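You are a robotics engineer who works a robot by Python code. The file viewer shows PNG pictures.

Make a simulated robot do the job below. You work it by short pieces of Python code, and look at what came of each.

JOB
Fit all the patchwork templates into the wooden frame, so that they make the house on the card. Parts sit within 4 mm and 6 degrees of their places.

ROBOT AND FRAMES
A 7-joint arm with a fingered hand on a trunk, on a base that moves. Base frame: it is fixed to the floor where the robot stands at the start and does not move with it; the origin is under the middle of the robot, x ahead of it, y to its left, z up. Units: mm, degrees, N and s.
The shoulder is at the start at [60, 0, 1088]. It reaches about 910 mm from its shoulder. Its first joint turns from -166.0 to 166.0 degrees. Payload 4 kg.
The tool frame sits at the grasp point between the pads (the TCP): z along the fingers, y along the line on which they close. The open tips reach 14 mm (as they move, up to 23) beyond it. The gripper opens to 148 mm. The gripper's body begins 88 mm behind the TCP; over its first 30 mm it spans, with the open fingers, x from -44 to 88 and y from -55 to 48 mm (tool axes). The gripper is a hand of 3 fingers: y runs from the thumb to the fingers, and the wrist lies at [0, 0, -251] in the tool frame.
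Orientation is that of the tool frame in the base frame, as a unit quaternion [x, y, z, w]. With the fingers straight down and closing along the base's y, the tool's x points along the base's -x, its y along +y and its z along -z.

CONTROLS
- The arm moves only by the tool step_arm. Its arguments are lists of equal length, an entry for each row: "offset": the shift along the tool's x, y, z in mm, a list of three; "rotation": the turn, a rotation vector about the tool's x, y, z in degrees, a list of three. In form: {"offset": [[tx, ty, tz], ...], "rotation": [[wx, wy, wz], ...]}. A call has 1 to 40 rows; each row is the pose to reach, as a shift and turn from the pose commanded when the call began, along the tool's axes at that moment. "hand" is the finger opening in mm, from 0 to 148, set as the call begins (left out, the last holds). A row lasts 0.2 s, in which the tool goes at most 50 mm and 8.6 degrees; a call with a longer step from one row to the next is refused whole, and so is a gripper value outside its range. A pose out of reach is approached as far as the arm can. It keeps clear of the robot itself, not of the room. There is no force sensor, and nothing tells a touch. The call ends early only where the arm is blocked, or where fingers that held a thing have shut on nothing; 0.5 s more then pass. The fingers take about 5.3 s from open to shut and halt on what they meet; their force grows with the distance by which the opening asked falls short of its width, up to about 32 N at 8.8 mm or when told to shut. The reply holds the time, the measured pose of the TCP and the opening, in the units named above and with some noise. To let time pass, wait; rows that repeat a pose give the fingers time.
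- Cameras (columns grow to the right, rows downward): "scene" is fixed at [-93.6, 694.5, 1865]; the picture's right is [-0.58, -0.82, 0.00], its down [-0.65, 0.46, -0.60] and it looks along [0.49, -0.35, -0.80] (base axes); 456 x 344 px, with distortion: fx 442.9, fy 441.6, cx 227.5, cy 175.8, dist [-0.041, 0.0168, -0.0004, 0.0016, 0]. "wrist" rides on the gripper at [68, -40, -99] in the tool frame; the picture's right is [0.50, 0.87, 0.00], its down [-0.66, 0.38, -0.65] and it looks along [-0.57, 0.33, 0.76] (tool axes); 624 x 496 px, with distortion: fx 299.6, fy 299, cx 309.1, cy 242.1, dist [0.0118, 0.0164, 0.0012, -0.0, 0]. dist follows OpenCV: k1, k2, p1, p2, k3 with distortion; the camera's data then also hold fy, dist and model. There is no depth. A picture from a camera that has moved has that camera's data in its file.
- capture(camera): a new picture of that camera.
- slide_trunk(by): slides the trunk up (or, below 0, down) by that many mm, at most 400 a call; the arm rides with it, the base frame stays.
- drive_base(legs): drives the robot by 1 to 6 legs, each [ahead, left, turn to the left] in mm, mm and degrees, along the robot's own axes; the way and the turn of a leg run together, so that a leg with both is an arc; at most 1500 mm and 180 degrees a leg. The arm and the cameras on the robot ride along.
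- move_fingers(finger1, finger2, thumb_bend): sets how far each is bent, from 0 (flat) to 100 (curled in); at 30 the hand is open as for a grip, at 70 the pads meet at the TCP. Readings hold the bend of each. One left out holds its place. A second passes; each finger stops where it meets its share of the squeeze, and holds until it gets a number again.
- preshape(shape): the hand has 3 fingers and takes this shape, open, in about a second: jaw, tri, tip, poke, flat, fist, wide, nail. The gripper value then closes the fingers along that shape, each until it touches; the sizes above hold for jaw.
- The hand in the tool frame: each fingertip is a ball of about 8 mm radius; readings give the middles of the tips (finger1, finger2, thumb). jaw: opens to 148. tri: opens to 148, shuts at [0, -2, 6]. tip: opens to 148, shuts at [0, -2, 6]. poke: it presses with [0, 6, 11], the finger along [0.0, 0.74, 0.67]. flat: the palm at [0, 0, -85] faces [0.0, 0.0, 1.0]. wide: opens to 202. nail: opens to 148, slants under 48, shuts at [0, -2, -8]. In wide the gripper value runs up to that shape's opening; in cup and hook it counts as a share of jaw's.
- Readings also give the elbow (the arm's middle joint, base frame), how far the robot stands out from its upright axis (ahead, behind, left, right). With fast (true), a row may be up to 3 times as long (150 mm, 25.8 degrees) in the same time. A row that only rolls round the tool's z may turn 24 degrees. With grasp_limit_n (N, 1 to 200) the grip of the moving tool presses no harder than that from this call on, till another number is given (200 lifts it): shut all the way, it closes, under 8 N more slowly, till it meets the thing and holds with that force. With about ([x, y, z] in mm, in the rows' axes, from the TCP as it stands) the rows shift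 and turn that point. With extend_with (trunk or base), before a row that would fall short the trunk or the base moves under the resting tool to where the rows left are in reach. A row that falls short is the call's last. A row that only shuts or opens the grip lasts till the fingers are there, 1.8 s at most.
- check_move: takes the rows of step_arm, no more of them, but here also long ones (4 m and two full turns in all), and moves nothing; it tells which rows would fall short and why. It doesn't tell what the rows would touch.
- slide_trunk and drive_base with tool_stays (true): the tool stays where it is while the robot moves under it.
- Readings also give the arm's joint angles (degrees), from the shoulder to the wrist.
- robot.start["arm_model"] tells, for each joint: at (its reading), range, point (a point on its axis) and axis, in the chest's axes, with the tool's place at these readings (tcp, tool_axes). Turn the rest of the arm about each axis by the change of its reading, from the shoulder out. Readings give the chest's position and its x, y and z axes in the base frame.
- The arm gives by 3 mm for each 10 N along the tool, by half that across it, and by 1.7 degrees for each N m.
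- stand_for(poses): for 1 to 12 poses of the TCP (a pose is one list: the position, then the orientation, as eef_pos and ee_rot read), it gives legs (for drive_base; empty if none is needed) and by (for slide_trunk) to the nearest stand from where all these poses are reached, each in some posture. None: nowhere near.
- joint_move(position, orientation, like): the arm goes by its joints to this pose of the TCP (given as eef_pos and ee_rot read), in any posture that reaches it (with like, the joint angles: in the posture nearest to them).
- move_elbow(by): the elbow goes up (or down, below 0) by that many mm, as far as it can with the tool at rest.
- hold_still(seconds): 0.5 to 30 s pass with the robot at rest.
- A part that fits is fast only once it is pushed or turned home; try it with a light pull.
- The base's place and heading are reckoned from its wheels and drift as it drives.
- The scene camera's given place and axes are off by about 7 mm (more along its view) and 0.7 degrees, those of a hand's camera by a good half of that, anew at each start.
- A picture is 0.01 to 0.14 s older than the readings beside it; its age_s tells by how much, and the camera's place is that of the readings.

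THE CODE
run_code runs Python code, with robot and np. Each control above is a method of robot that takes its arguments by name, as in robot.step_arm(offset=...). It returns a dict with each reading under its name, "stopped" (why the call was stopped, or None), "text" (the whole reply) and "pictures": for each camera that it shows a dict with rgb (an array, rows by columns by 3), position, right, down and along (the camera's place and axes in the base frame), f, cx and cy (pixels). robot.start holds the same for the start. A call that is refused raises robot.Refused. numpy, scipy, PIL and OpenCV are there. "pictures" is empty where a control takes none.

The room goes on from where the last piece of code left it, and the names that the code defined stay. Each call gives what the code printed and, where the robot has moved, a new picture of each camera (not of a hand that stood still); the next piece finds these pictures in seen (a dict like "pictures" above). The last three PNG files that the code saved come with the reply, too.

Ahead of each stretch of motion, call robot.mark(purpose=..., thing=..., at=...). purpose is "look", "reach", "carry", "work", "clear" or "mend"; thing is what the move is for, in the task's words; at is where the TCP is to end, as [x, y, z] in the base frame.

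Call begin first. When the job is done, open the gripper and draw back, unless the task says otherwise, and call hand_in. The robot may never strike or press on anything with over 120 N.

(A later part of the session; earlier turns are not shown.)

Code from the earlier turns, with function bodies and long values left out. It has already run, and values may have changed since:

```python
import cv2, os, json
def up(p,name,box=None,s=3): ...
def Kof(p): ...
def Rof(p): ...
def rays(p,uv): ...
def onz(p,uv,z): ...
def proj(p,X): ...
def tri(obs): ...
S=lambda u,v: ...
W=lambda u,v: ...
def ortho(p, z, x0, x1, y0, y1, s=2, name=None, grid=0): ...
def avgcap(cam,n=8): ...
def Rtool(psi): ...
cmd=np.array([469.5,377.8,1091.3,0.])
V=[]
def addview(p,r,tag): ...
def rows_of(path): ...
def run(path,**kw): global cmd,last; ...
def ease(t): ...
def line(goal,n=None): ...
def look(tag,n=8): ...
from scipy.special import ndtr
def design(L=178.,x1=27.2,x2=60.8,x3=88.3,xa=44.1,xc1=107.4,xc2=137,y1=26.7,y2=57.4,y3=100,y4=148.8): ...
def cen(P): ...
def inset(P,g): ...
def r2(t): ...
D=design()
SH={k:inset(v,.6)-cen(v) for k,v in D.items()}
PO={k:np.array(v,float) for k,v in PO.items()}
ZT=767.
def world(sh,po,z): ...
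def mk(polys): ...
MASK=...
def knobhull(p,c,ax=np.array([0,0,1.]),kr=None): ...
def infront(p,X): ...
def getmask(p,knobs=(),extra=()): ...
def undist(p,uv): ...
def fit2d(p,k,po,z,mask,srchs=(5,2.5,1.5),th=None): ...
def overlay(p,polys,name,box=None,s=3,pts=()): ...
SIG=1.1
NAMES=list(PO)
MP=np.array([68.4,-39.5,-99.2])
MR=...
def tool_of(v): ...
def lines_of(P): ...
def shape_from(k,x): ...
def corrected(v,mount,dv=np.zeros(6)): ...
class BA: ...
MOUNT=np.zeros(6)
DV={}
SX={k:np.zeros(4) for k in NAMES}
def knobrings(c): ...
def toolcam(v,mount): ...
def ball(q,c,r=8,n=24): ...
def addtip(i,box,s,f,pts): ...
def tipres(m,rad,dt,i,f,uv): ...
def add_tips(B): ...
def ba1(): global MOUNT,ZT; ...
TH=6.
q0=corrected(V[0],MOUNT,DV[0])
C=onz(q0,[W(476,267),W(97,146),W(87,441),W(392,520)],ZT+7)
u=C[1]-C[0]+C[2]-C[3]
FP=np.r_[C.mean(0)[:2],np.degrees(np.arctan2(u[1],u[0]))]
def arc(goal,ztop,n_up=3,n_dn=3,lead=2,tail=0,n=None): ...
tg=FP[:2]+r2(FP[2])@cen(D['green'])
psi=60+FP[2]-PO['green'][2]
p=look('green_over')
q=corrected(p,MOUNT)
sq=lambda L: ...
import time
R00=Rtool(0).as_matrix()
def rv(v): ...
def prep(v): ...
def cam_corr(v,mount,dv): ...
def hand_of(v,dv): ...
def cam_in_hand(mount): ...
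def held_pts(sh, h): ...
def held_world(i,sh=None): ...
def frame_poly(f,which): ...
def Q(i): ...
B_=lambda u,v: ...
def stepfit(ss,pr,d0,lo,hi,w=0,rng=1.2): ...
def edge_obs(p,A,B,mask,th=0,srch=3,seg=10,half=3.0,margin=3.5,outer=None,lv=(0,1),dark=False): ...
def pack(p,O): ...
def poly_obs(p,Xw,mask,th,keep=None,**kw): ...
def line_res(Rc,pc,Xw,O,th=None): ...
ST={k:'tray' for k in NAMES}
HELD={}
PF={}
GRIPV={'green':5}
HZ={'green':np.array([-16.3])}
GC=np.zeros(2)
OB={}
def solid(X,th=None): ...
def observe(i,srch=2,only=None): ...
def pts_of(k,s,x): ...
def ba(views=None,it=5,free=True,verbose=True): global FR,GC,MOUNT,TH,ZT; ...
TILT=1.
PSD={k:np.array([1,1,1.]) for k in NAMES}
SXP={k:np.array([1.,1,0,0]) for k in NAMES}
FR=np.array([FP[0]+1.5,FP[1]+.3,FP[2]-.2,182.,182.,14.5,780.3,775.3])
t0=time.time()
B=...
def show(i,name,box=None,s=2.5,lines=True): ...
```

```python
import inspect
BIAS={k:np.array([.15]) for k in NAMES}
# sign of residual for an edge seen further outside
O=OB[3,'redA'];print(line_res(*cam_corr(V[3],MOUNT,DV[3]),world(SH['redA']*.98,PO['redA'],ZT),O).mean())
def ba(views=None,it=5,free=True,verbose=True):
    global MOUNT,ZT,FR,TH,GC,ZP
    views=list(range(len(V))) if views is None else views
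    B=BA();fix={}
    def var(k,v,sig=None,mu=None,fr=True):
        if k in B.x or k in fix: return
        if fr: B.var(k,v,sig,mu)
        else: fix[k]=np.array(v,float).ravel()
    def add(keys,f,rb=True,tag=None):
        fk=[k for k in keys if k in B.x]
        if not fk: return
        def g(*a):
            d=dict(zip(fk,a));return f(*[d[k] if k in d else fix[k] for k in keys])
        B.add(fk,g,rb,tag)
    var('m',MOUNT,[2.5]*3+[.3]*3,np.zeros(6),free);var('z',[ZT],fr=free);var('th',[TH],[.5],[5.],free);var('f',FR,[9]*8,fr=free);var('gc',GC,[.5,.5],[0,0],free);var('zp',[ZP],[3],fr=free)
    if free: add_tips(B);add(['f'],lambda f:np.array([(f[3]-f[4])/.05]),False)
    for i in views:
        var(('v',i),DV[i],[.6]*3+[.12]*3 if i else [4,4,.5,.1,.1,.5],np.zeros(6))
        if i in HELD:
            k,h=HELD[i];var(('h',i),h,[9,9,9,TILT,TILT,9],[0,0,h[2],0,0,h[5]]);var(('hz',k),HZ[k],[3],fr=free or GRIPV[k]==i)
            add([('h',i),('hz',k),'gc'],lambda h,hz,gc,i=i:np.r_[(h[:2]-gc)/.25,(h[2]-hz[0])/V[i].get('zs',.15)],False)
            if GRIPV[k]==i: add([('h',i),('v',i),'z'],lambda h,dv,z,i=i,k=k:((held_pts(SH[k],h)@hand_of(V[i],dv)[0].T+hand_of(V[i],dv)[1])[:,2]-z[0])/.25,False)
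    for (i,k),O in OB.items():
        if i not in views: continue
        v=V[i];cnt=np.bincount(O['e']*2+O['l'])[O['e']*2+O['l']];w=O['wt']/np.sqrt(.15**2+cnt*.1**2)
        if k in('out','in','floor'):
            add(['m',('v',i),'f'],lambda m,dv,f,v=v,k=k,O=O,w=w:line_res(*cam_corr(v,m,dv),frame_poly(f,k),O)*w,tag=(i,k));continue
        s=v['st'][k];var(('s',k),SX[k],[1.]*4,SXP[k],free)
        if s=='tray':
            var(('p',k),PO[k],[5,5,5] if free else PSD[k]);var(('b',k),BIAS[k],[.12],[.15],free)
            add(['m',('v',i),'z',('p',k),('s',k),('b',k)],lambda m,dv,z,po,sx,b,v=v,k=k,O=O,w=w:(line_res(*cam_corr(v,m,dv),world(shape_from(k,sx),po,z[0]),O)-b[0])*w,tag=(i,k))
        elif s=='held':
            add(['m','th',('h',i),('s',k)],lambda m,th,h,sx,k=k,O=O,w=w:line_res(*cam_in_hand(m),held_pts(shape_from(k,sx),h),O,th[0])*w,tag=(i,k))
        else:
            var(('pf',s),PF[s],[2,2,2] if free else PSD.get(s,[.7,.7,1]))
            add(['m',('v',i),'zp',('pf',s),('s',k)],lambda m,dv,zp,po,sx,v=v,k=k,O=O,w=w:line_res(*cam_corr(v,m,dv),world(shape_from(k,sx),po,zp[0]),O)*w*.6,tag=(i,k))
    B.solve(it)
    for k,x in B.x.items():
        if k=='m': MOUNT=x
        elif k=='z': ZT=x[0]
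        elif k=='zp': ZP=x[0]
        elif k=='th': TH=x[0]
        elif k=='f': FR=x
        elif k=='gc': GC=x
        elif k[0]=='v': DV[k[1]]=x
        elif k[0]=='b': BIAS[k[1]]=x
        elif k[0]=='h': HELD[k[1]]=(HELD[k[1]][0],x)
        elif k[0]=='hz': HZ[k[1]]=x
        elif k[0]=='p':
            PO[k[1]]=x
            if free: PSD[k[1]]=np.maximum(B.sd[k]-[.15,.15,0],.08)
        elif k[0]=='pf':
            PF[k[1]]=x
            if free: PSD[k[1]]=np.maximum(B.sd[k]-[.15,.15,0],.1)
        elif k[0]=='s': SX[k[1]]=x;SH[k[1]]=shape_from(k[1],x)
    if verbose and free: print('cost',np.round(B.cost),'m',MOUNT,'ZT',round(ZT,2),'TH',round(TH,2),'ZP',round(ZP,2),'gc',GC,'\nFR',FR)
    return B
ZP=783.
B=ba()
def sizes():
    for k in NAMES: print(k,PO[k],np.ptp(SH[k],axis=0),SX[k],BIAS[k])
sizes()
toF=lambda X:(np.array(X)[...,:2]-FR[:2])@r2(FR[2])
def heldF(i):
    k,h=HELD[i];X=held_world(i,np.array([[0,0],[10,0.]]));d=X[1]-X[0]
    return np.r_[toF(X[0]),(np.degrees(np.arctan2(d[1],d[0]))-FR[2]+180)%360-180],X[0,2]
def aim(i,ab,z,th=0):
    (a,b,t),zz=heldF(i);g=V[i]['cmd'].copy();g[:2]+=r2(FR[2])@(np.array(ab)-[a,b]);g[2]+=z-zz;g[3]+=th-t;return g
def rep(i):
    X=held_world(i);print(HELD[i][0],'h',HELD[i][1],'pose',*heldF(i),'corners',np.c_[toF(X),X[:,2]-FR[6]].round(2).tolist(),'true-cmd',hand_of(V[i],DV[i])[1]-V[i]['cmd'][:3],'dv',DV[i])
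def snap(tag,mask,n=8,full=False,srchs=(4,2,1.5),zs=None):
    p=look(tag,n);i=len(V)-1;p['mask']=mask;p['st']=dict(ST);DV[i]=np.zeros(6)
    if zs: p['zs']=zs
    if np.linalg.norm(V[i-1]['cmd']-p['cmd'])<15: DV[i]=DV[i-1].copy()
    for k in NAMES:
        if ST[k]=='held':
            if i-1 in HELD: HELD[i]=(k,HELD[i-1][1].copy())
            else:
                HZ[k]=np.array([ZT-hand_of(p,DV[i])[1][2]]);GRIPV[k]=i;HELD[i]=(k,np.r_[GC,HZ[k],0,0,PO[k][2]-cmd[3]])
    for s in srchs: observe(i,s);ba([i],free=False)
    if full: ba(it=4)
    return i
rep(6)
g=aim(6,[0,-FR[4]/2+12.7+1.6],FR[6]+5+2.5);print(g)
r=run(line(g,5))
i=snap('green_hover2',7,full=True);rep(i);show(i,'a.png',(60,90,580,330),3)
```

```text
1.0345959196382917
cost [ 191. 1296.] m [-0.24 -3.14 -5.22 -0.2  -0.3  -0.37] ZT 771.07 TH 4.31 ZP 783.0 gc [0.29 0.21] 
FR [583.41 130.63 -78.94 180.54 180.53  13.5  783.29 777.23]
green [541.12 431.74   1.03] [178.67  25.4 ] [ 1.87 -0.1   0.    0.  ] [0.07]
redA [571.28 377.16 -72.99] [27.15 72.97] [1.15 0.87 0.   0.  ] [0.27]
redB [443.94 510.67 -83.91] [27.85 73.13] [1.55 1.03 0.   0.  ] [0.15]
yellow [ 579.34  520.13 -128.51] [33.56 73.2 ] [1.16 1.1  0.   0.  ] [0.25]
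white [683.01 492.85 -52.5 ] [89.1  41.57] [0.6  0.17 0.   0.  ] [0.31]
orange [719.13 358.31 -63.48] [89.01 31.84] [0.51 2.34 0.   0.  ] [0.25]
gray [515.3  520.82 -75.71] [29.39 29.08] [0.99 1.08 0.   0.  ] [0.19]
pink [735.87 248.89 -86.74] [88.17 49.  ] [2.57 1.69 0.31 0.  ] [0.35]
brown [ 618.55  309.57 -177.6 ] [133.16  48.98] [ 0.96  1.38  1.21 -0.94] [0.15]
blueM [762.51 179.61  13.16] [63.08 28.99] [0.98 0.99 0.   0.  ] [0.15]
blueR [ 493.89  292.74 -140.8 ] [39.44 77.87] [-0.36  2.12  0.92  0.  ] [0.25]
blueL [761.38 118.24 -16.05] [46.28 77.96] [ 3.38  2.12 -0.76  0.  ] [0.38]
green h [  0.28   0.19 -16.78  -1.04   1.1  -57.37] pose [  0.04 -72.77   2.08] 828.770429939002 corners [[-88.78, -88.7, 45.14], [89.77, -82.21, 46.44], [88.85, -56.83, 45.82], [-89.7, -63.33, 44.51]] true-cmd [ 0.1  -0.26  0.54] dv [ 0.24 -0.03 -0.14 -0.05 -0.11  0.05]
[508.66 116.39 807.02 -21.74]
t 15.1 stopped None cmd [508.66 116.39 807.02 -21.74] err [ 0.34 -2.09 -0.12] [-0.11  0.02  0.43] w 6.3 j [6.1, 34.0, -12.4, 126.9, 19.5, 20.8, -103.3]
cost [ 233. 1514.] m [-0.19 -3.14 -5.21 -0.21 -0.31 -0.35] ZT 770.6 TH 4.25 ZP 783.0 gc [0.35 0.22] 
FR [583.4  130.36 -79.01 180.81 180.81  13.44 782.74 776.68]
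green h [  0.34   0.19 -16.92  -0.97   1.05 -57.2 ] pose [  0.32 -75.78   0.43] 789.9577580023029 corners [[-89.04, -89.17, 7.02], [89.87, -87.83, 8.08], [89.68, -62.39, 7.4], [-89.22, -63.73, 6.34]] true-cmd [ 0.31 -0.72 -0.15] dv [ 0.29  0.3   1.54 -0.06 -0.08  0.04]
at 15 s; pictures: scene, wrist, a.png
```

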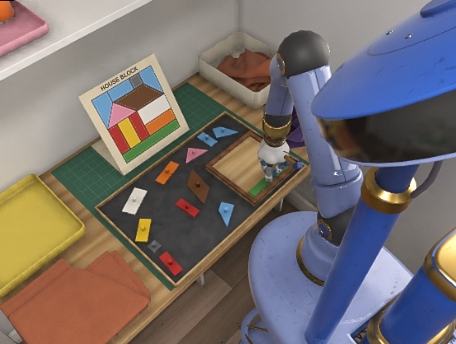

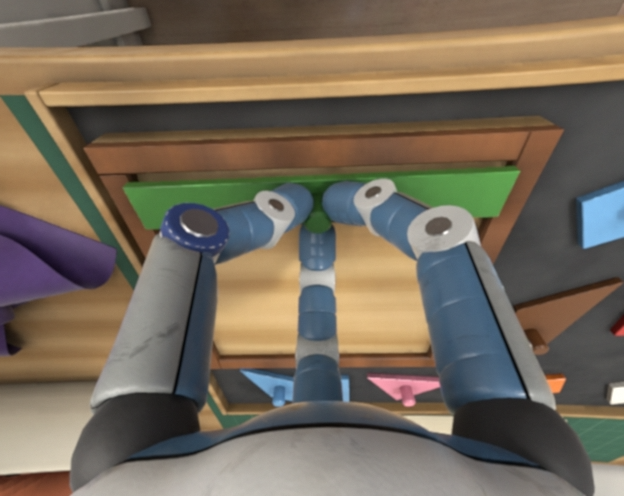

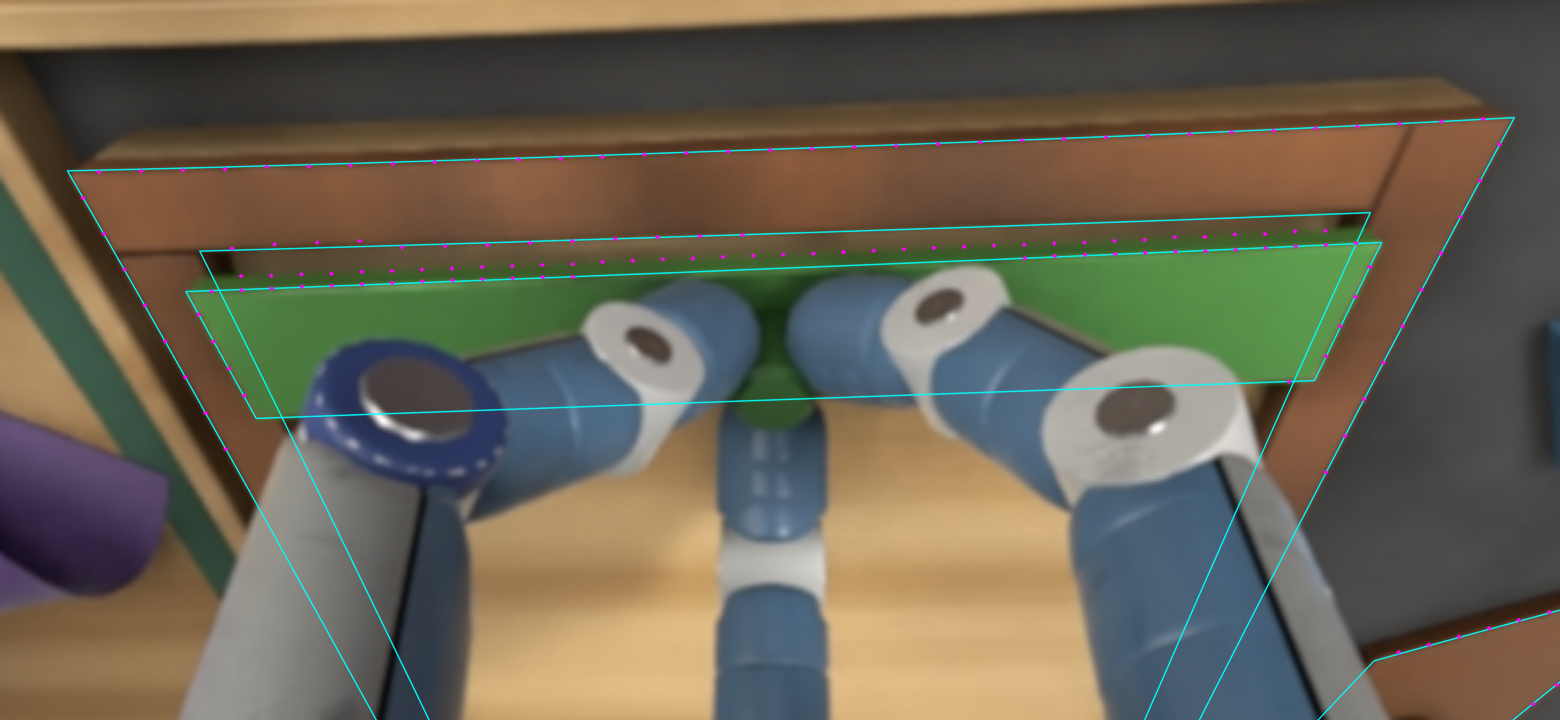

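```python
def insert(i,ab0,ab1,zend,th=0,n1=3,n2=2):
    g0=aim(i,ab0,zend+1.5,th);g1=aim(i,ab1,zend,th);path=[]
    for j in range(1,n1+1):
        q=g0.copy();q[2]=cmd[2]+(g0[2]-cmd[2])*(j/n1)**1.5;path.append(q)
    for j in range(1,n2+1): path.append(g0+(g1-g0)*np.array([min(1,1.3*j/n2),min(1,1.3*j/n2),j/n2,1]))
    return run(path)
r=insert(i,[0,-76.2],[0,-77.6],FR[6]-.2)
i=snap('green_in',7,full=True,zs=.4);rep(i);show(i,'a.png',(60,90,580,330),3);up(V[i],'b.png',(60,90,580,330),3)
```

```text
t 16.5 stopped None cmd [506.81 116.36 799.61 -22.17] err [ 0.29 -0.16 -0.61] [-0.11  0.02  0.16] w 6.2 j [6.7, 34.9, -11.6, 127.3, 20.1, 19.5, -103.3]
cost [ 282. 1711.] m [-0.08 -3.25 -5.24 -0.25 -0.3  -0.37] ZT 770.5 TH 3.82 ZP 783.0 gc [0.37 0.25] 
FR [583.67 130.17 -78.98 180.94 180.94  13.43 782.63 776.56]
green h [  0.86   0.69 -17.05  -1.07   1.25 -57.16] pose [ -0.85 -76.95  -0.07] 782.7754045745993 corners [[-90.36, -89.56, 0.05], [88.63, -89.78, 1.0], [88.67, -64.33, 0.23], [-90.32, -64.12, -0.71]] true-cmd [ 0.43 -0.27  0.21] dv [-0.6   0.66  0.6   0.02 -0.19  0.01]
at 17 s; pictures: scene, wrist, a.png, b.png
```

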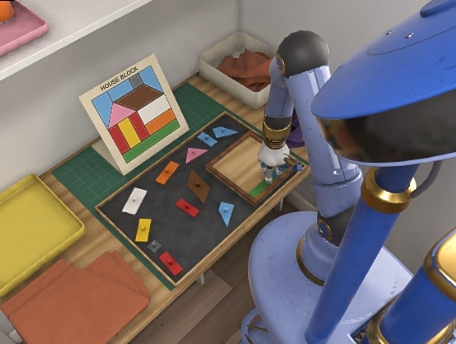

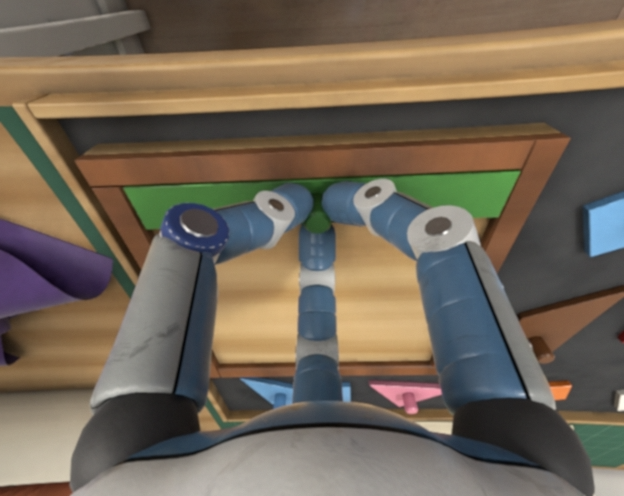

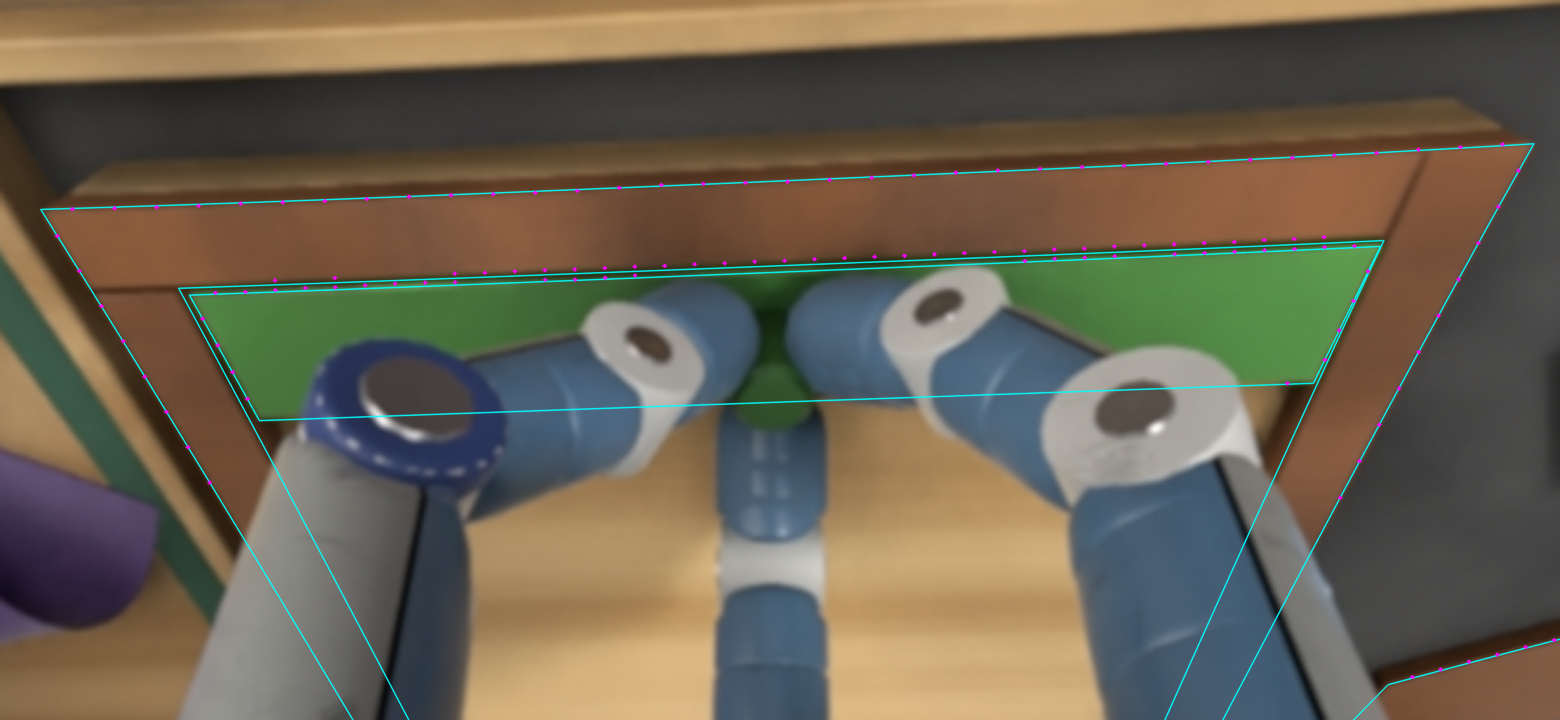

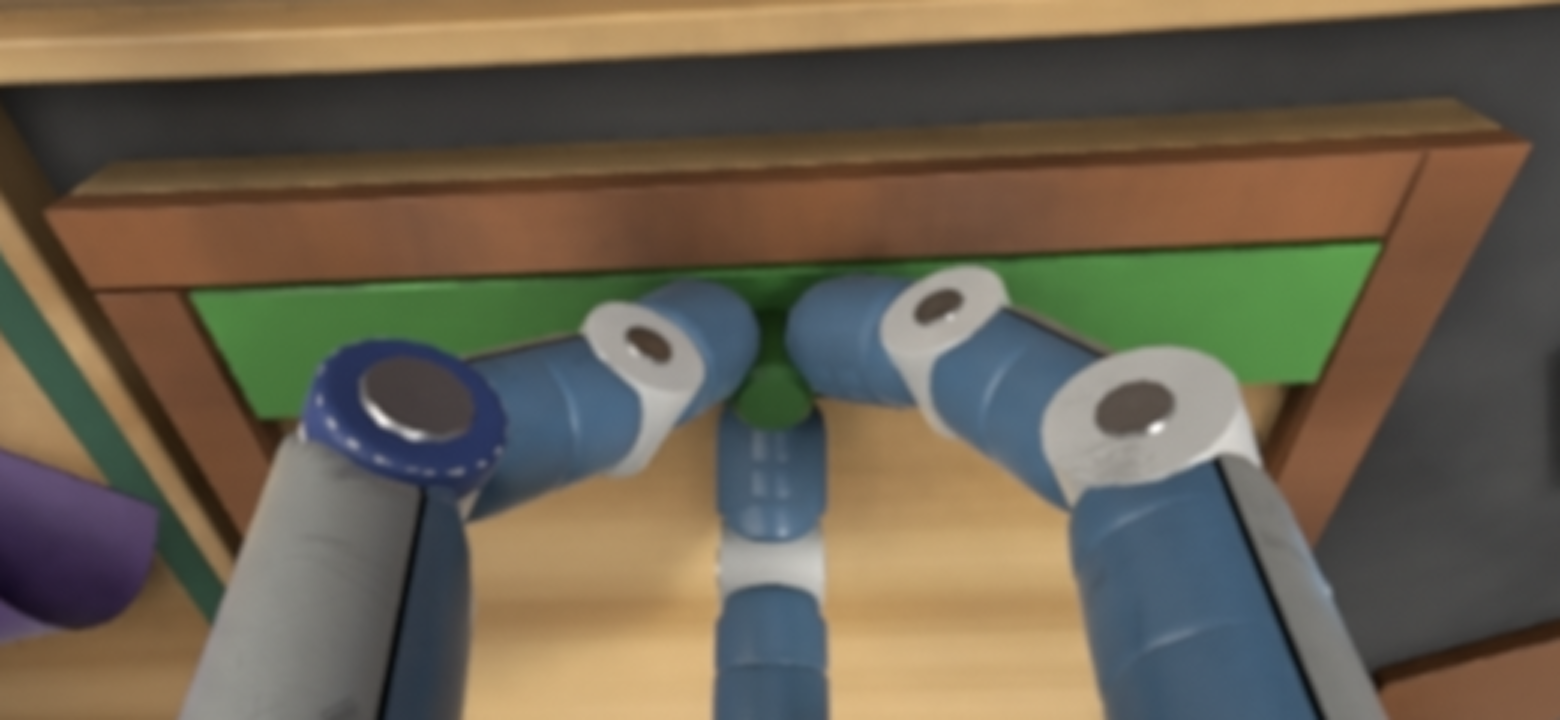

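```python
SEAT=dict(lv=(0,),dark=True,outer=1.5)
V[i]['hk']=SEAT;V[i]['zs']=.15;HELD[i]=('green',HELD[i-1][1].copy());TH=4.5
observe(i,1.5);ba();rep(i)
g=cmd.copy();g[:2]+=r2(FR[2])@[.3,-.4];g[2]-=1.1
r=run([g])
def snap(tag,mask,n=8,full=False,srchs=(4,2,1.5),zs=None,hk=None):
    p=look(tag,n);i=len(V)-1;p['mask']=mask;p['st']=dict(ST);prep(p)
    DV[i]=np.r_[(p['t']+p['read']['eef_pos']+2*p['cmd'][:3])/4-p['t'],0,0,0]
    if zs: p['zs']=zs
    if hk: p['hk']=hk
    if np.linalg.norm(V[i-1]['cmd']-p['cmd'])<15: DV[i]=np.r_[hand_of(V[i-1],DV[i-1])[1]-V[i-1]['cmd'][:3]+p['cmd'][:3]-p['t'],DV[i-1][3:]]
    for k in NAMES:
        if ST[k]=='held':
            if i-1 in HELD: HELD[i]=(k,HELD[i-1][1].copy())
            else:
                HZ[k]=np.array([ZT-hand_of(p,DV[i])[1][2]]);GRIPV[k]=i;HELD[i]=(k,np.r_[GC,HZ[k],0,0,PO[k][2]-cmd[3]])
    for s in srchs: observe(i,s);ba([i],free=False)
    if full: ba(it=4)
    return i
i=snap('green_home',7,zs=.3,hk=SEAT,srchs=(2,1.5));rep(i)
def release(k,i):
    r=run([cmd.copy()],hand=22)
    (a,b,t),z=heldF(i);s=(k,len(V));ST[k]=s;PF[s]=np.r_[FR[:2]+r2(FR[2])@[a,b],FR[2]+t]
    j=snap(k+'_rel',22,srchs=(2,1.5));return j
def placed():
    for k in NAMES:
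        if isinstance(ST[k],tuple):
            po=PF[ST[k]];print(k,toF(po),round((po[2]-FR[2]+180)%360-180,2),toF(world(SH[k],po,0)).round(2).tolist())
ZP=FR[6]-1
j=release('green',i);placed();show(j,'a.png',(60,90,580,330),3);up(V[j],'b.png',(60,90,580,330),3)
```

```text
cost [ 242. 1686.] m [-0.09 -3.24 -5.22 -0.25 -0.3  -0.38] ZT 770.46 TH 4.25 ZP 783.0 gc [0.36 0.2 ] 
FR [583.7  130.18 -78.98 180.95 180.94  13.44 782.58 776.51]
green h [  0.41   0.2  -16.94  -0.56   0.74 -57.15] pose [ -0.7  -77.49  -0.06] 782.8667692638933 corners [[-90.22, -90.12, 0.28], [88.79, -90.32, 0.74], [88.82, -64.86, 0.29], [-90.19, -64.66, -0.18]] true-cmd [ 0.44 -0.27  0.2 ] dv [-0.59  0.65  0.58  0.02 -0.19  0.01]
t 17.2 stopped None cmd [506.48 115.99 798.51 -22.17] err [0.42 0.41 0.29] [-0.02 -0.11  0.16] w 6.2 j [6.7, 34.9, -11.5, 127.4, 20.1, 19.3, -103.3]
green h [  0.42   0.18 -16.88  -0.54   0.65 -57.19] pose [ -0.82 -77.5   -0.13] 782.7816326014403 corners [[-90.35, -90.02, 0.05], [88.66, -90.44, 0.73], [88.72, -64.97, 0.35], [-90.29, -64.56, -0.33]] true-cmd [0.7  0.24 1.15] dv [-0.53  0.65  0.62  0.03 -0.17 -0.01]
t 18.7 stopped None cmd [506.48 115.99 798.51 -22.17] err [-0.58 -0.09  0.99] [0.02 0.11 0.16] w 25.9 j [6.8, 35.1, -11.6, 127.3, 20.1, 19.3, -103.4]
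green [ -1.35 -77.88] 0.61 [[-90.71, -91.57], [88.29, -89.65], [88.02, -64.19], [-90.98, -66.1]]
at 19 s; pictures: scene, wrist, a.png, b.png
```

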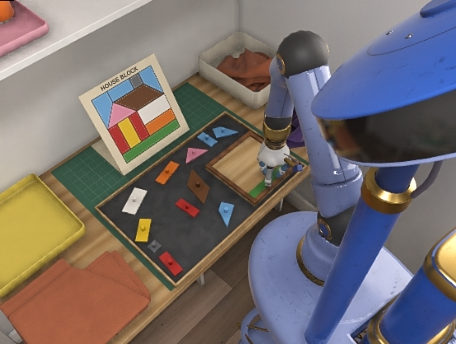

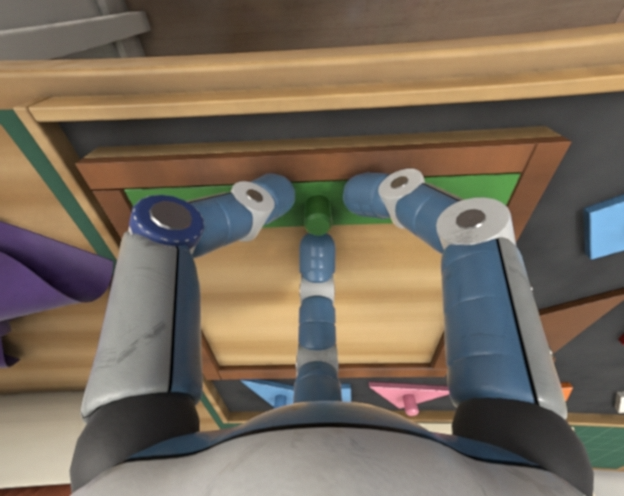

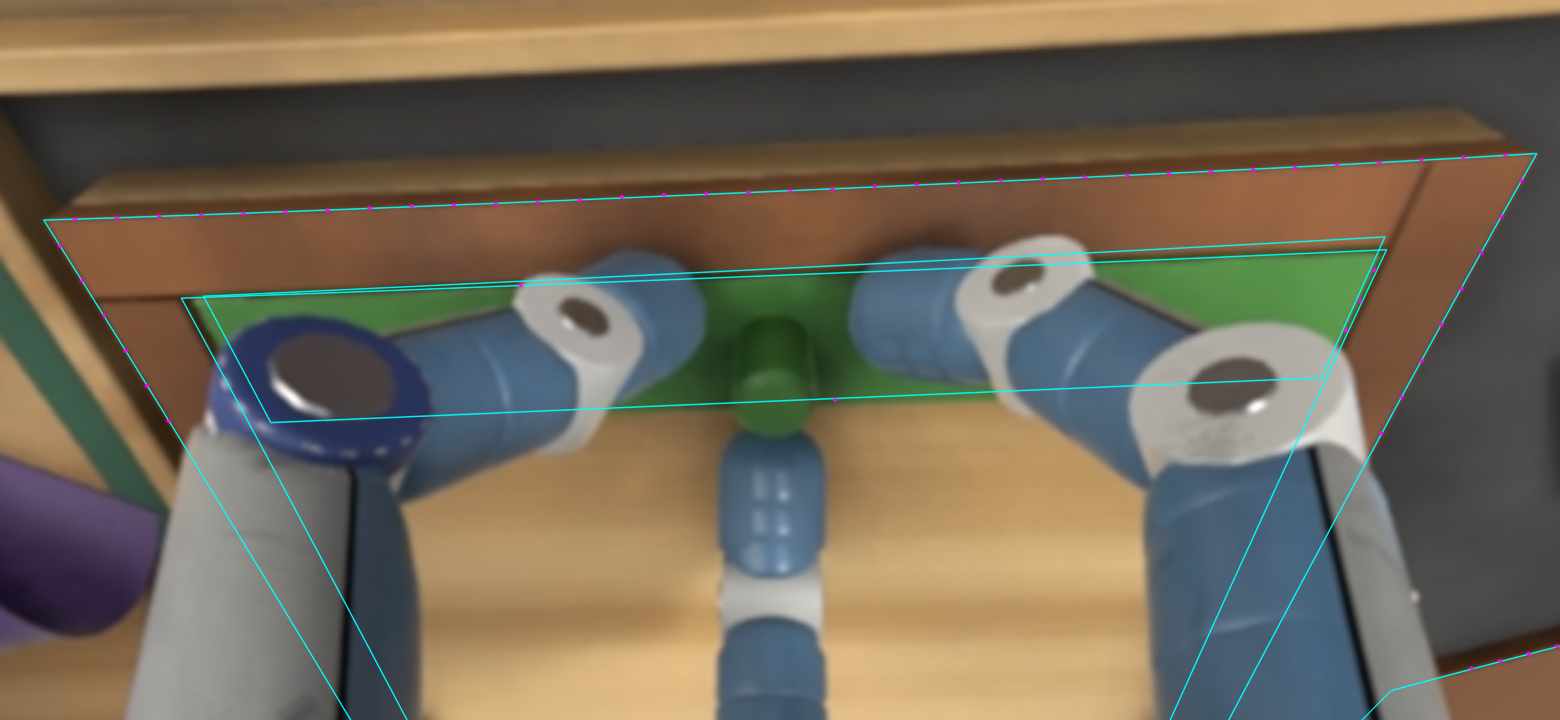

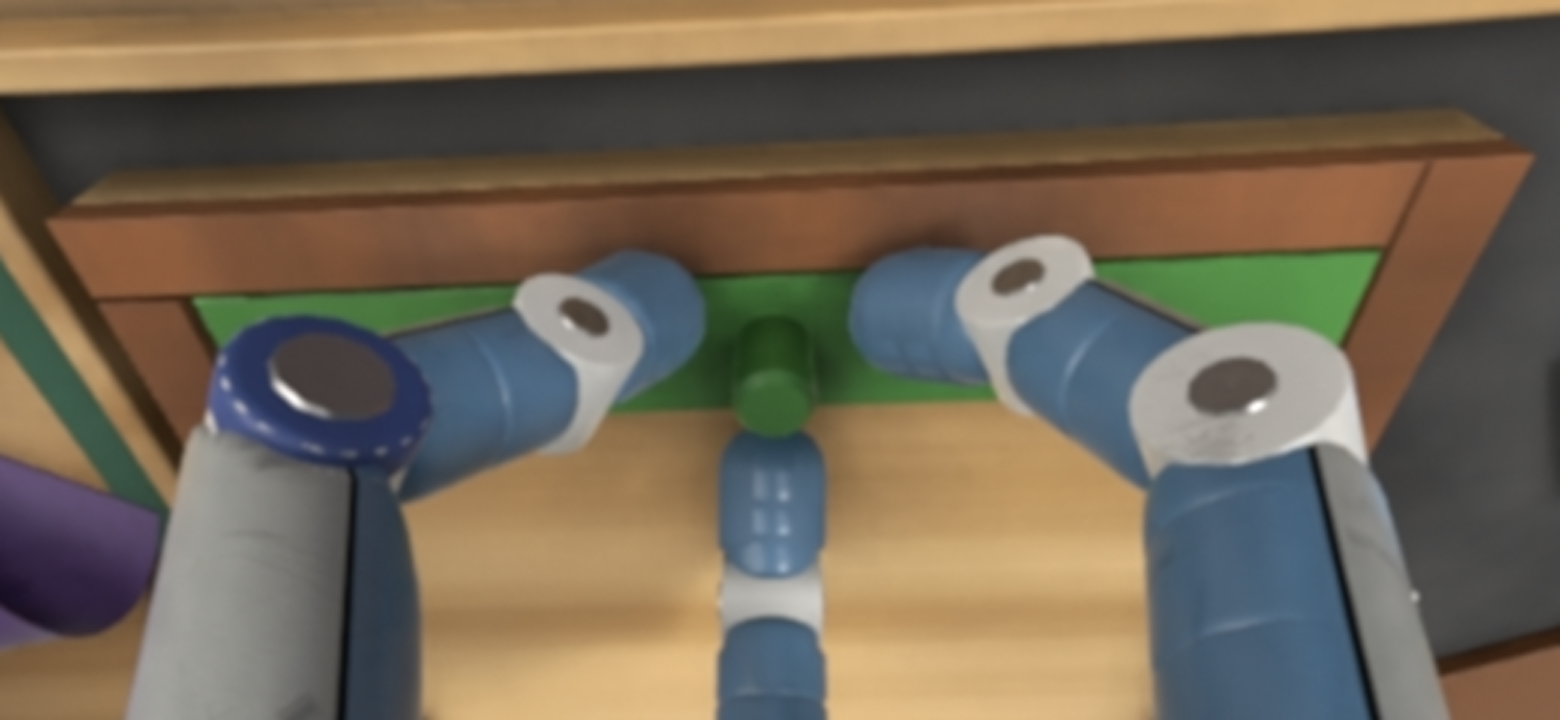

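```python
MASK[26]=MASK[22]|MASK[31];MASK[16]=MASK[22]|MASK[7]
def observe(i,srch=2,only=None):
    v=V[i];q=Q(i);st=v['st']
    kn=[np.r_[PO[k][:2],ZT] for k in NAMES if st[k]=='tray']+[np.r_[PF[st[k]][:2],ZP] for k in NAMES if isinstance(st[k],tuple)]
    ex=[solid(held_world(i,SH[HELD[i][0]]*1.01))] if i in HELD else []
    m=getmask(q,kn,ex)
    for key in [k for k in OB if k[0]==i and(only is None or k[1] in only)]: del OB[key]
    def put(k,O):
        if O is not None: OB[i,k]=O
    mf=m.copy();X=frame_poly(FR,'out');X=np.concatenate([np.linspace(X[j],X[(j+1)%4],40) for j in range(4)]);X=X[infront(q,X)]
    if len(X)>3: cv2.fillPoly(mf,[cv2.convexHull(proj(q,X).round().astype(np.int32))],1)
    mp=m.copy()
    for k in NAMES:
        if isinstance(st[k],tuple):
            X=solid(world(SH[k],PF[st[k]],ZP))
            if (((X-q['position'])@Rof(q))[:,2]>25).all(): cv2.fillPoly(mp,[cv2.convexHull(np.clip(proj(q,X),-3000,3000).round().astype(np.int32))],1)
        if only is not None and k not in only: continue
        if st[k]=='tray': put(k,poly_obs(q,world(SH[k],PO[k],ZT),mf,TH,srch=srch,lv=(0,)))
        elif st[k]=='held': put(k,poly_obs(q,held_world(i),getmask(q,kn if 'hk' in v else ()),TH,srch=srch,half=2.5,**v.get('hk',{})))
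        elif isinstance(st[k],tuple):
            others=[world(SH[j],PF[st[j]],ZP)[:,:2].astype(np.float32) for j in NAMES if j!=k and isinstance(st[j],tuple)];X=world(SH[k],PF[st[k]],ZP)
            def shut(o):
                P=X[o['e']]+(X[(o['e']+1)%len(X)]-X[o['e']])*o['t']
                return np.abs(toF(P)).max()>87 or any(cv2.pointPolygonTest(c,(float(P[0]),float(P[1])),True)>-4 for c in others)
            O1=poly_obs(q,X,m,TH,srch=srch,lv=(0,),keep=lambda o:not shut(o))
            O2=poly_obs(q,X,m,0,srch=srch,lv=(0,),dark=True,outer=1.5,keep=shut)
            if O2 is not None: O2['wt']*=.4
            put(k,O1 if O2 is None else O2 if O1 is None else {a:np.concatenate([O1[a],O2[a]]) for a in O1})
    if only is None:
        mp=cv2.dilate(mp,np.ones((7,7),np.uint8))
        put('out',poly_obs(q,frame_poly(FR,'out'),m,5,srch=srch,lv=(0,),seg=14,half=2.5))
        put('in',poly_obs(q,frame_poly(FR,'in'),mp,5,srch=srch,keep=lambda o:o['w']<.05 and .06<o['t']<.94,seg=14,half=2.5))
        pc=q['position'];F=frame_poly(FR,'floor');n,d=lines_of(F[:,:2]);vis=(d-n@pc[:2])>25
        if pc[2]<1100: put('floor',poly_obs(q,F,mp,0,srch=srch,keep=lambda o:vis[o['e']] and .03<o['t']<.97,half=2,seg=14))
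def show(i,name,box=None,s=2.5,lines=True):
    st=V[i]['st'];L=[frame_poly(FR,'out'),frame_poly(FR,'in')]
    for k in NAMES:
        if st[k]=='tray': L.append(world(SH[k],PO[k],ZT))
        elif st[k]=='held': L.append(held_world(i))
        elif isinstance(st[k],tuple): L.append(world(SH[k],PF[st[k]],ZP))
    overlay(Q(i),L if lines else [],name,box,s,np.concatenate([O['uv'] for (j,k),O in OB.items() if j==i]))
ZP=782.7;V[j]['mask']=26;PF[ST['green']]=np.r_[FR[:2]+r2(FR[2])@[-.8,-77.6],FR[2]]
observe(j,2);ba();placed();print(hand_of(V[j],DV[j])[1]-cmd[:3])
def wrap(a): return (a+180)%360-180
def goto_piece(k,psi_place,zh=836,hand=26,back=0):
    psi=psi_place-wrap(FR[2]-PO[k][2]);xy=PO[k][:2]-r2(psi)@GC
    robot.mark(purpose='reach',thing=TN[k],at=[xy[0],xy[1],ZT+17])
    d=xy-cmd[:2];xy=xy-back*d/np.linalg.norm(d)
    kw={} if abs(last['width']-hand)<3 else dict(hand=hand)
    run(arc([xy[0],xy[1],zh,psi],842,n_up=4,n_dn=3,lead=1.7),**kw)
    PSD[k]=np.array([2,2,2.]);i=snap(k+'_hover',26,srchs=(4,2),full=True);observe(i,1.5);ba(it=4,verbose=False)
    print(k,PO[k],np.ptp(SH[k],axis=0),SX[k],'true-cmd',hand_of(V[i],DV[i])[1]-cmd[:3]);return i
TN={'green':'green template','orange':'orange template','white':'white template','redA':'red template','redB':'red template','yellow':'yellow template','pink':'pink template','brown':'brown roof template','gray':'grey chimney template','blueL':'left blue template','blueR':'right blue template','blueM':'middle blue template'}
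i=goto_piece('orange',-19);show(i,'a.png',(0,0,624,400),2.5)
```

```text
cost [ 264. 2001.] m [ 0.   -3.31 -5.24 -0.28 -0.29 -0.39] ZT 770.4 TH 4.25 ZP 781.35 gc [0.36 0.15] 
FR [583.87 130.06 -78.94 181.01 181.01  13.46 782.53 776.47]
green [ -1.42 -77.02] -0.03 [[-90.95, -89.71], [88.11, -89.79], [88.12, -64.33], [-90.94, -64.25]]
[-0.07 -0.59  0.27]
t 21.9 stopped None cmd [719.24 358.03 836.    -3.39] err [-2.24 -0.33  0.1 ] [0.01 0.23 0.19] w 22.8 j [-21.7, 54.5, -13.0, 74.4, 13.5, 52.7, -81.1]
cost [ 289. 2116.] m [-0.06 -3.37 -5.2  -0.29 -0.27 -0.42] ZT 770.15 TH 4.25 ZP 780.82 gc [0.47 0.18] 
FR [584.22 130.12 -78.9  181.23 181.23  13.46 782.32 776.25]
orange [720.18 358.72 -63.3 ] [89.05 31.4 ] [0.55 1.9  0.   0.  ] true-cmd [-1.46 -0.21 -0.87]
at 22 s; pictures: scene, wrist, a.png
```

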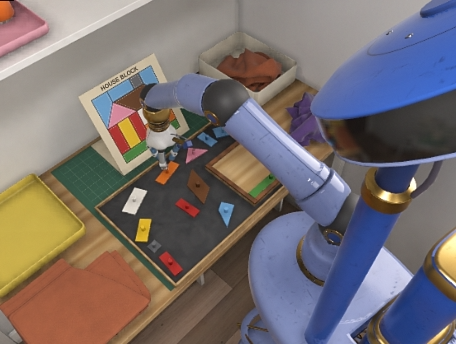

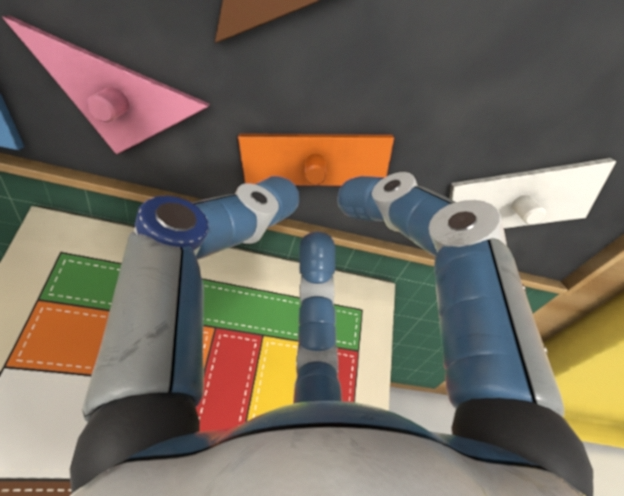

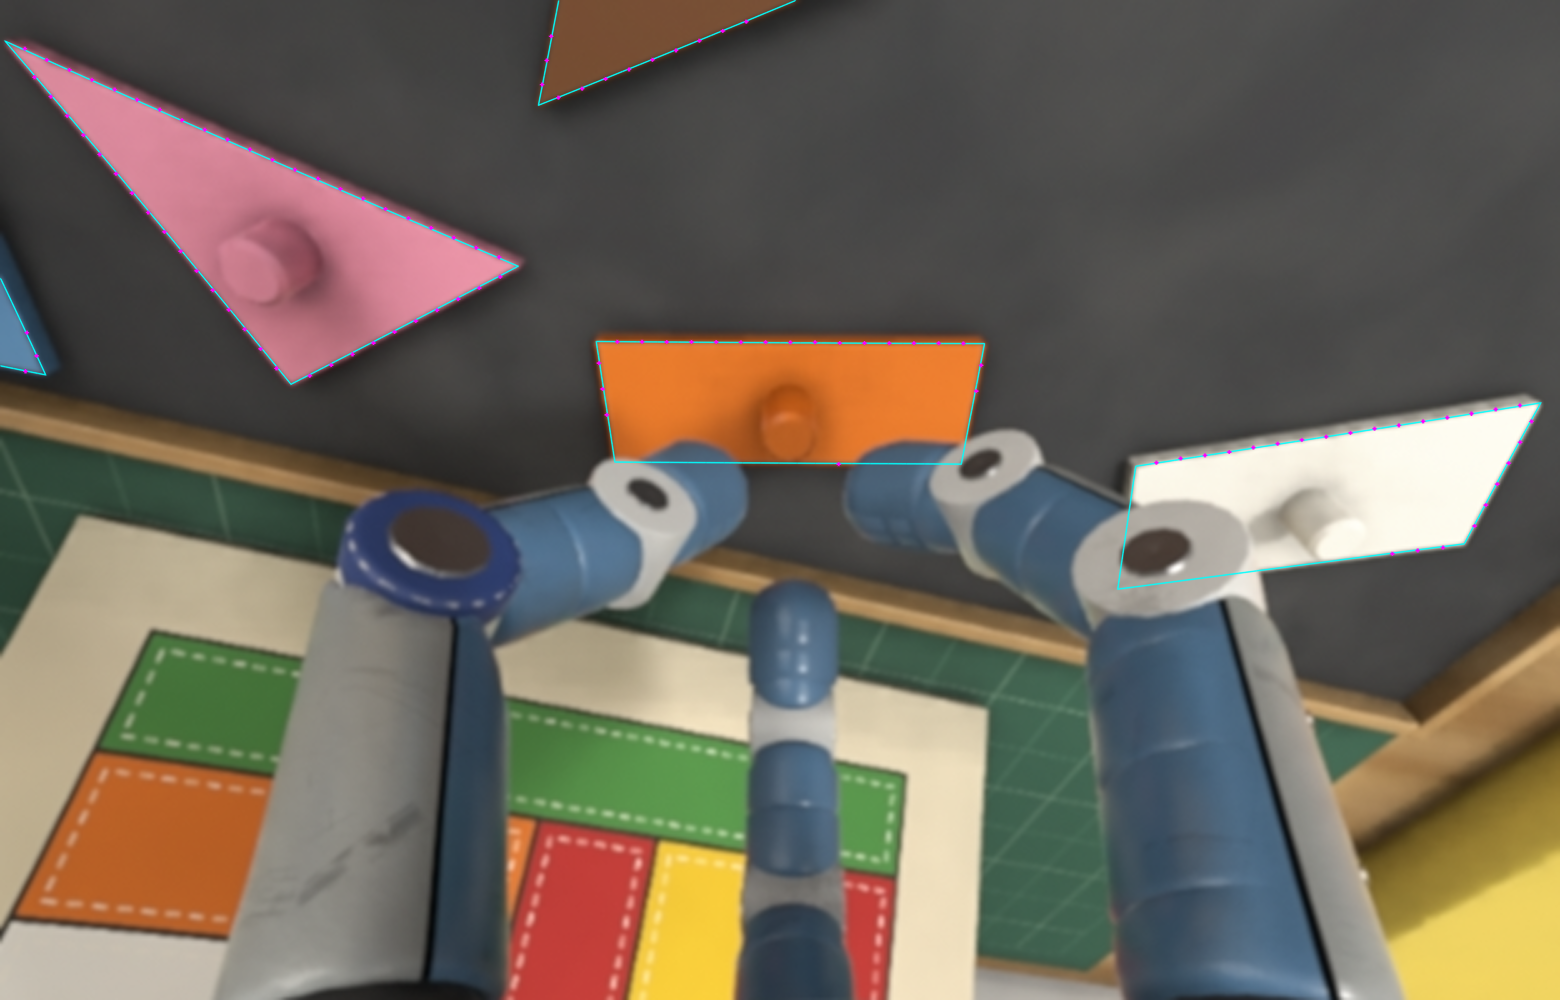

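```python
def fuse(v):
    prep(v);d=(np.array(v['read']['eef_pos'])-v['t'])*.5;v['position']=v['position']+d;v['t']=v['t']+d;return d
for n_,v in enumerate(V): DV[n_][:3]-=fuse(v)
def look(tag,n=8):
    p,_=avgcap('wrist',n);v=addview(p,last,tag);fuse(v);return v
V[i]['mask']=22;observe(i,1.5)
OB.pop((j,'green'));ZP=FR[6]-.2;PF[ST['green']]=np.r_[FR[:2]+r2(FR[2])@[-.8,-77.6],FR[2]];PSD[ST['green']]=[.5,.5,.3]
ba()
def grasp(k,i,force=12):
    off=hand_of(V[i],DV[i])[1]-V[i]['cmd'][:3]
    xy=PO[k][:2]-r2(cmd[3])@GC-.7*off[:2]
    run(line([xy[0],xy[1],ZT+17.2-.7*off[2],cmd[3]],5))
    run([cmd.copy()],hand=0,grasp_limit_n=force)
    ST[k]='held';j=snap(k+'_grip',7);print('grip',HELD[j][1],'shift',held_world(j,np.zeros((1,2)))[0,:2]-PO[k][:2],'true-cmd',hand_of(V[j],DV[j])[1]-cmd[:3]);return j
def carry(k,j,ab,h=10.,th=0):
    hh=HELD[j][1];psi=cmd[3]+wrap(FR[2]+th-hh[5]-cmd[3])-.2;xy=FR[:2]+r2(FR[2])@ab-r2(psi)@hh[:2]
    robot.mark(purpose='carry',thing=TN[k],at=[xy[0],xy[1],FR[6]-hh[2]])
    run(arc([xy[0],xy[1],FR[6]+h-hh[2],psi],840,n_up=4,n_dn=4,lead=2,tail=2.2))
    i=snap(k+'_over',7,full=True);rep(i);return i
j=grasp('orange',i)
if 4<last['width']<10:
    i=carry('orange',j,[90.5-44.5-2,-65+15.7+2]);placed();show(i,'a.png',(0,0,624,400),2.5)
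```

```text
cost [ 267. 2087.] m [ 0.05 -3.43 -5.28 -0.3  -0.26 -0.44] ZT 770.31 TH 4.25 ZP 782.08 gc [0.4  0.18] 
FR [583.73 130.33 -78.88 181.23 181.23  13.47 782.48 776.41]
t 23.2 stopped None cmd [720.6  358.81 788.02  -3.39] err [-1.2  -0.51 -0.02] [0.01 0.23 0.19] w 22.8 j [-20.7, 59.9, -11.8, 72.8, 13.7, 48.8, -81.2]
t 24.6 stopped None cmd [720.6  358.81 788.02  -3.39] err [-1.3  -0.61  0.08] [0.01 0.23 0.19] w 9.3 j [-20.7, 59.9, -11.8, 72.9, 13.7, 48.7, -81.2]
grip [ -0.35   0.14 -17.21  -0.2    0.21 -59.41] shift [ 0.21 -1.34] true-cmd [-0.3  -1.31 -0.36]
t 28.4 stopped None cmd [546.09  77.78 809.68 -19.66] err [-1.29  0.52  0.02] [-0.11  0.02  0.33] w 9.4 j [8.8, 37.9, -14.1, 117.1, 19.0, 27.0, -107.6]
Traceback (most recent call last):
  File "code23", line 23, in <module>
    i=carry('orange',j,[90.5-44.5-2,-65+15.7+2]);placed();show(i,'a.png',(0,0,624,400),2.5)
  File "code23", line 20, in carry
    i=snap(k+'_over',7,full=True);rep(i);return i
  File "code21", line 18, in snap
    for s in srchs: observe(i,s);ba([i],free=False)
                    ~~~~~~~^^^^^
  File "code22", line 28, in observe
    if O2 is not None: O2['wt']*=.4
                       ^^^^^^^^^^^^
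numpy._core._exceptions._UFuncOutputCastingError: Cannot cast ufunc 'multiply' output from dtype('float64') to dtype('int64') with casting rule 'same_kind'
at 28 s; pictures: scene, wrist
```

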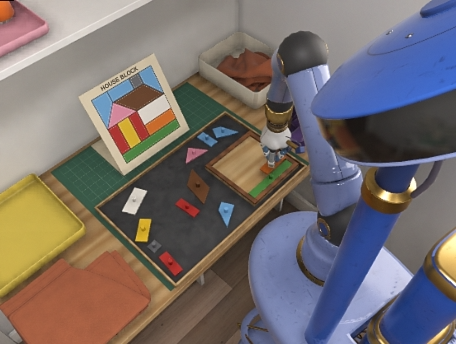

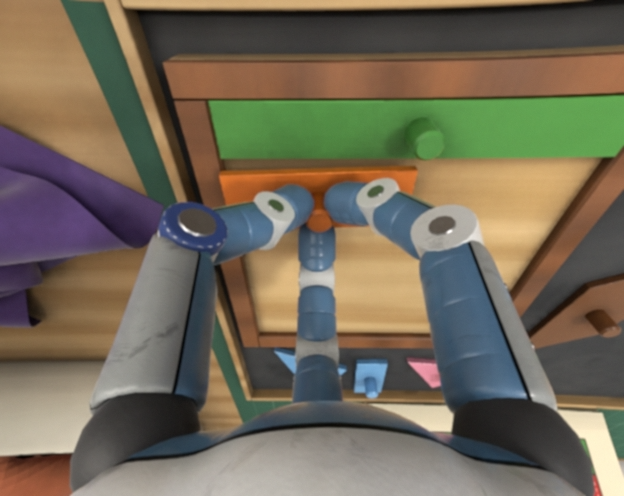

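```python
def pack(p,O):
    if not O: return None
    R={k:np.array([o[k] for o in O]) for k in O[0]};R['wt']=R['wt'].astype(float);R['n']=np.c_[undist(p,R['uv']),np.ones(len(O))];return R
MASK[7]=MASK[7]|np.roll(MASK[7],-1,0)|np.c_[np.roll(MASK[7],-2,1)[:,:300],np.roll(MASK[7],2,1)[:,300:]]
i=len(V)-1
for s in(4,2,1.5): observe(i,s);ba([i],free=False)
B=ba();rep(i);placed();print(B.sd['zp'],B.sd['h',i]);show(i,'a.png',(130,30,624,400),3)
```

```text
cost [ 312. 2470.] m [ 0.06 -3.43 -5.26 -0.31 -0.26 -0.46] ZT 770.24 TH 4.09 ZP 782.07 gc [0.24 0.28] 
FR [583.87 130.38 -78.83 181.19 181.2   13.53 782.46 776.42]
orange h [  0.19   0.32 -17.64   0.06  -0.12 -57.8 ] pose [ 44.21 -46.93   1.7 ] 791.8650327223137 corners [[-0.07, -64.16, 9.27], [89.43, -61.5, 9.52], [88.49, -29.69, 9.54], [-1.01, -32.35, 9.28]] true-cmd [ 0.02 -0.06 -0.18] dv [-0.03  0.09 -0.09 -0.11 -0.06 -0.02]
green [  0.32 -77.69] -0.05 [[-89.35, -90.38], [89.97, -90.53], [89.99, -65.0], [-89.33, -64.85]]
[1.09] [0.27 0.27 0.41 0.65 0.75 0.35]
at 28 s; pictures: a.png
```

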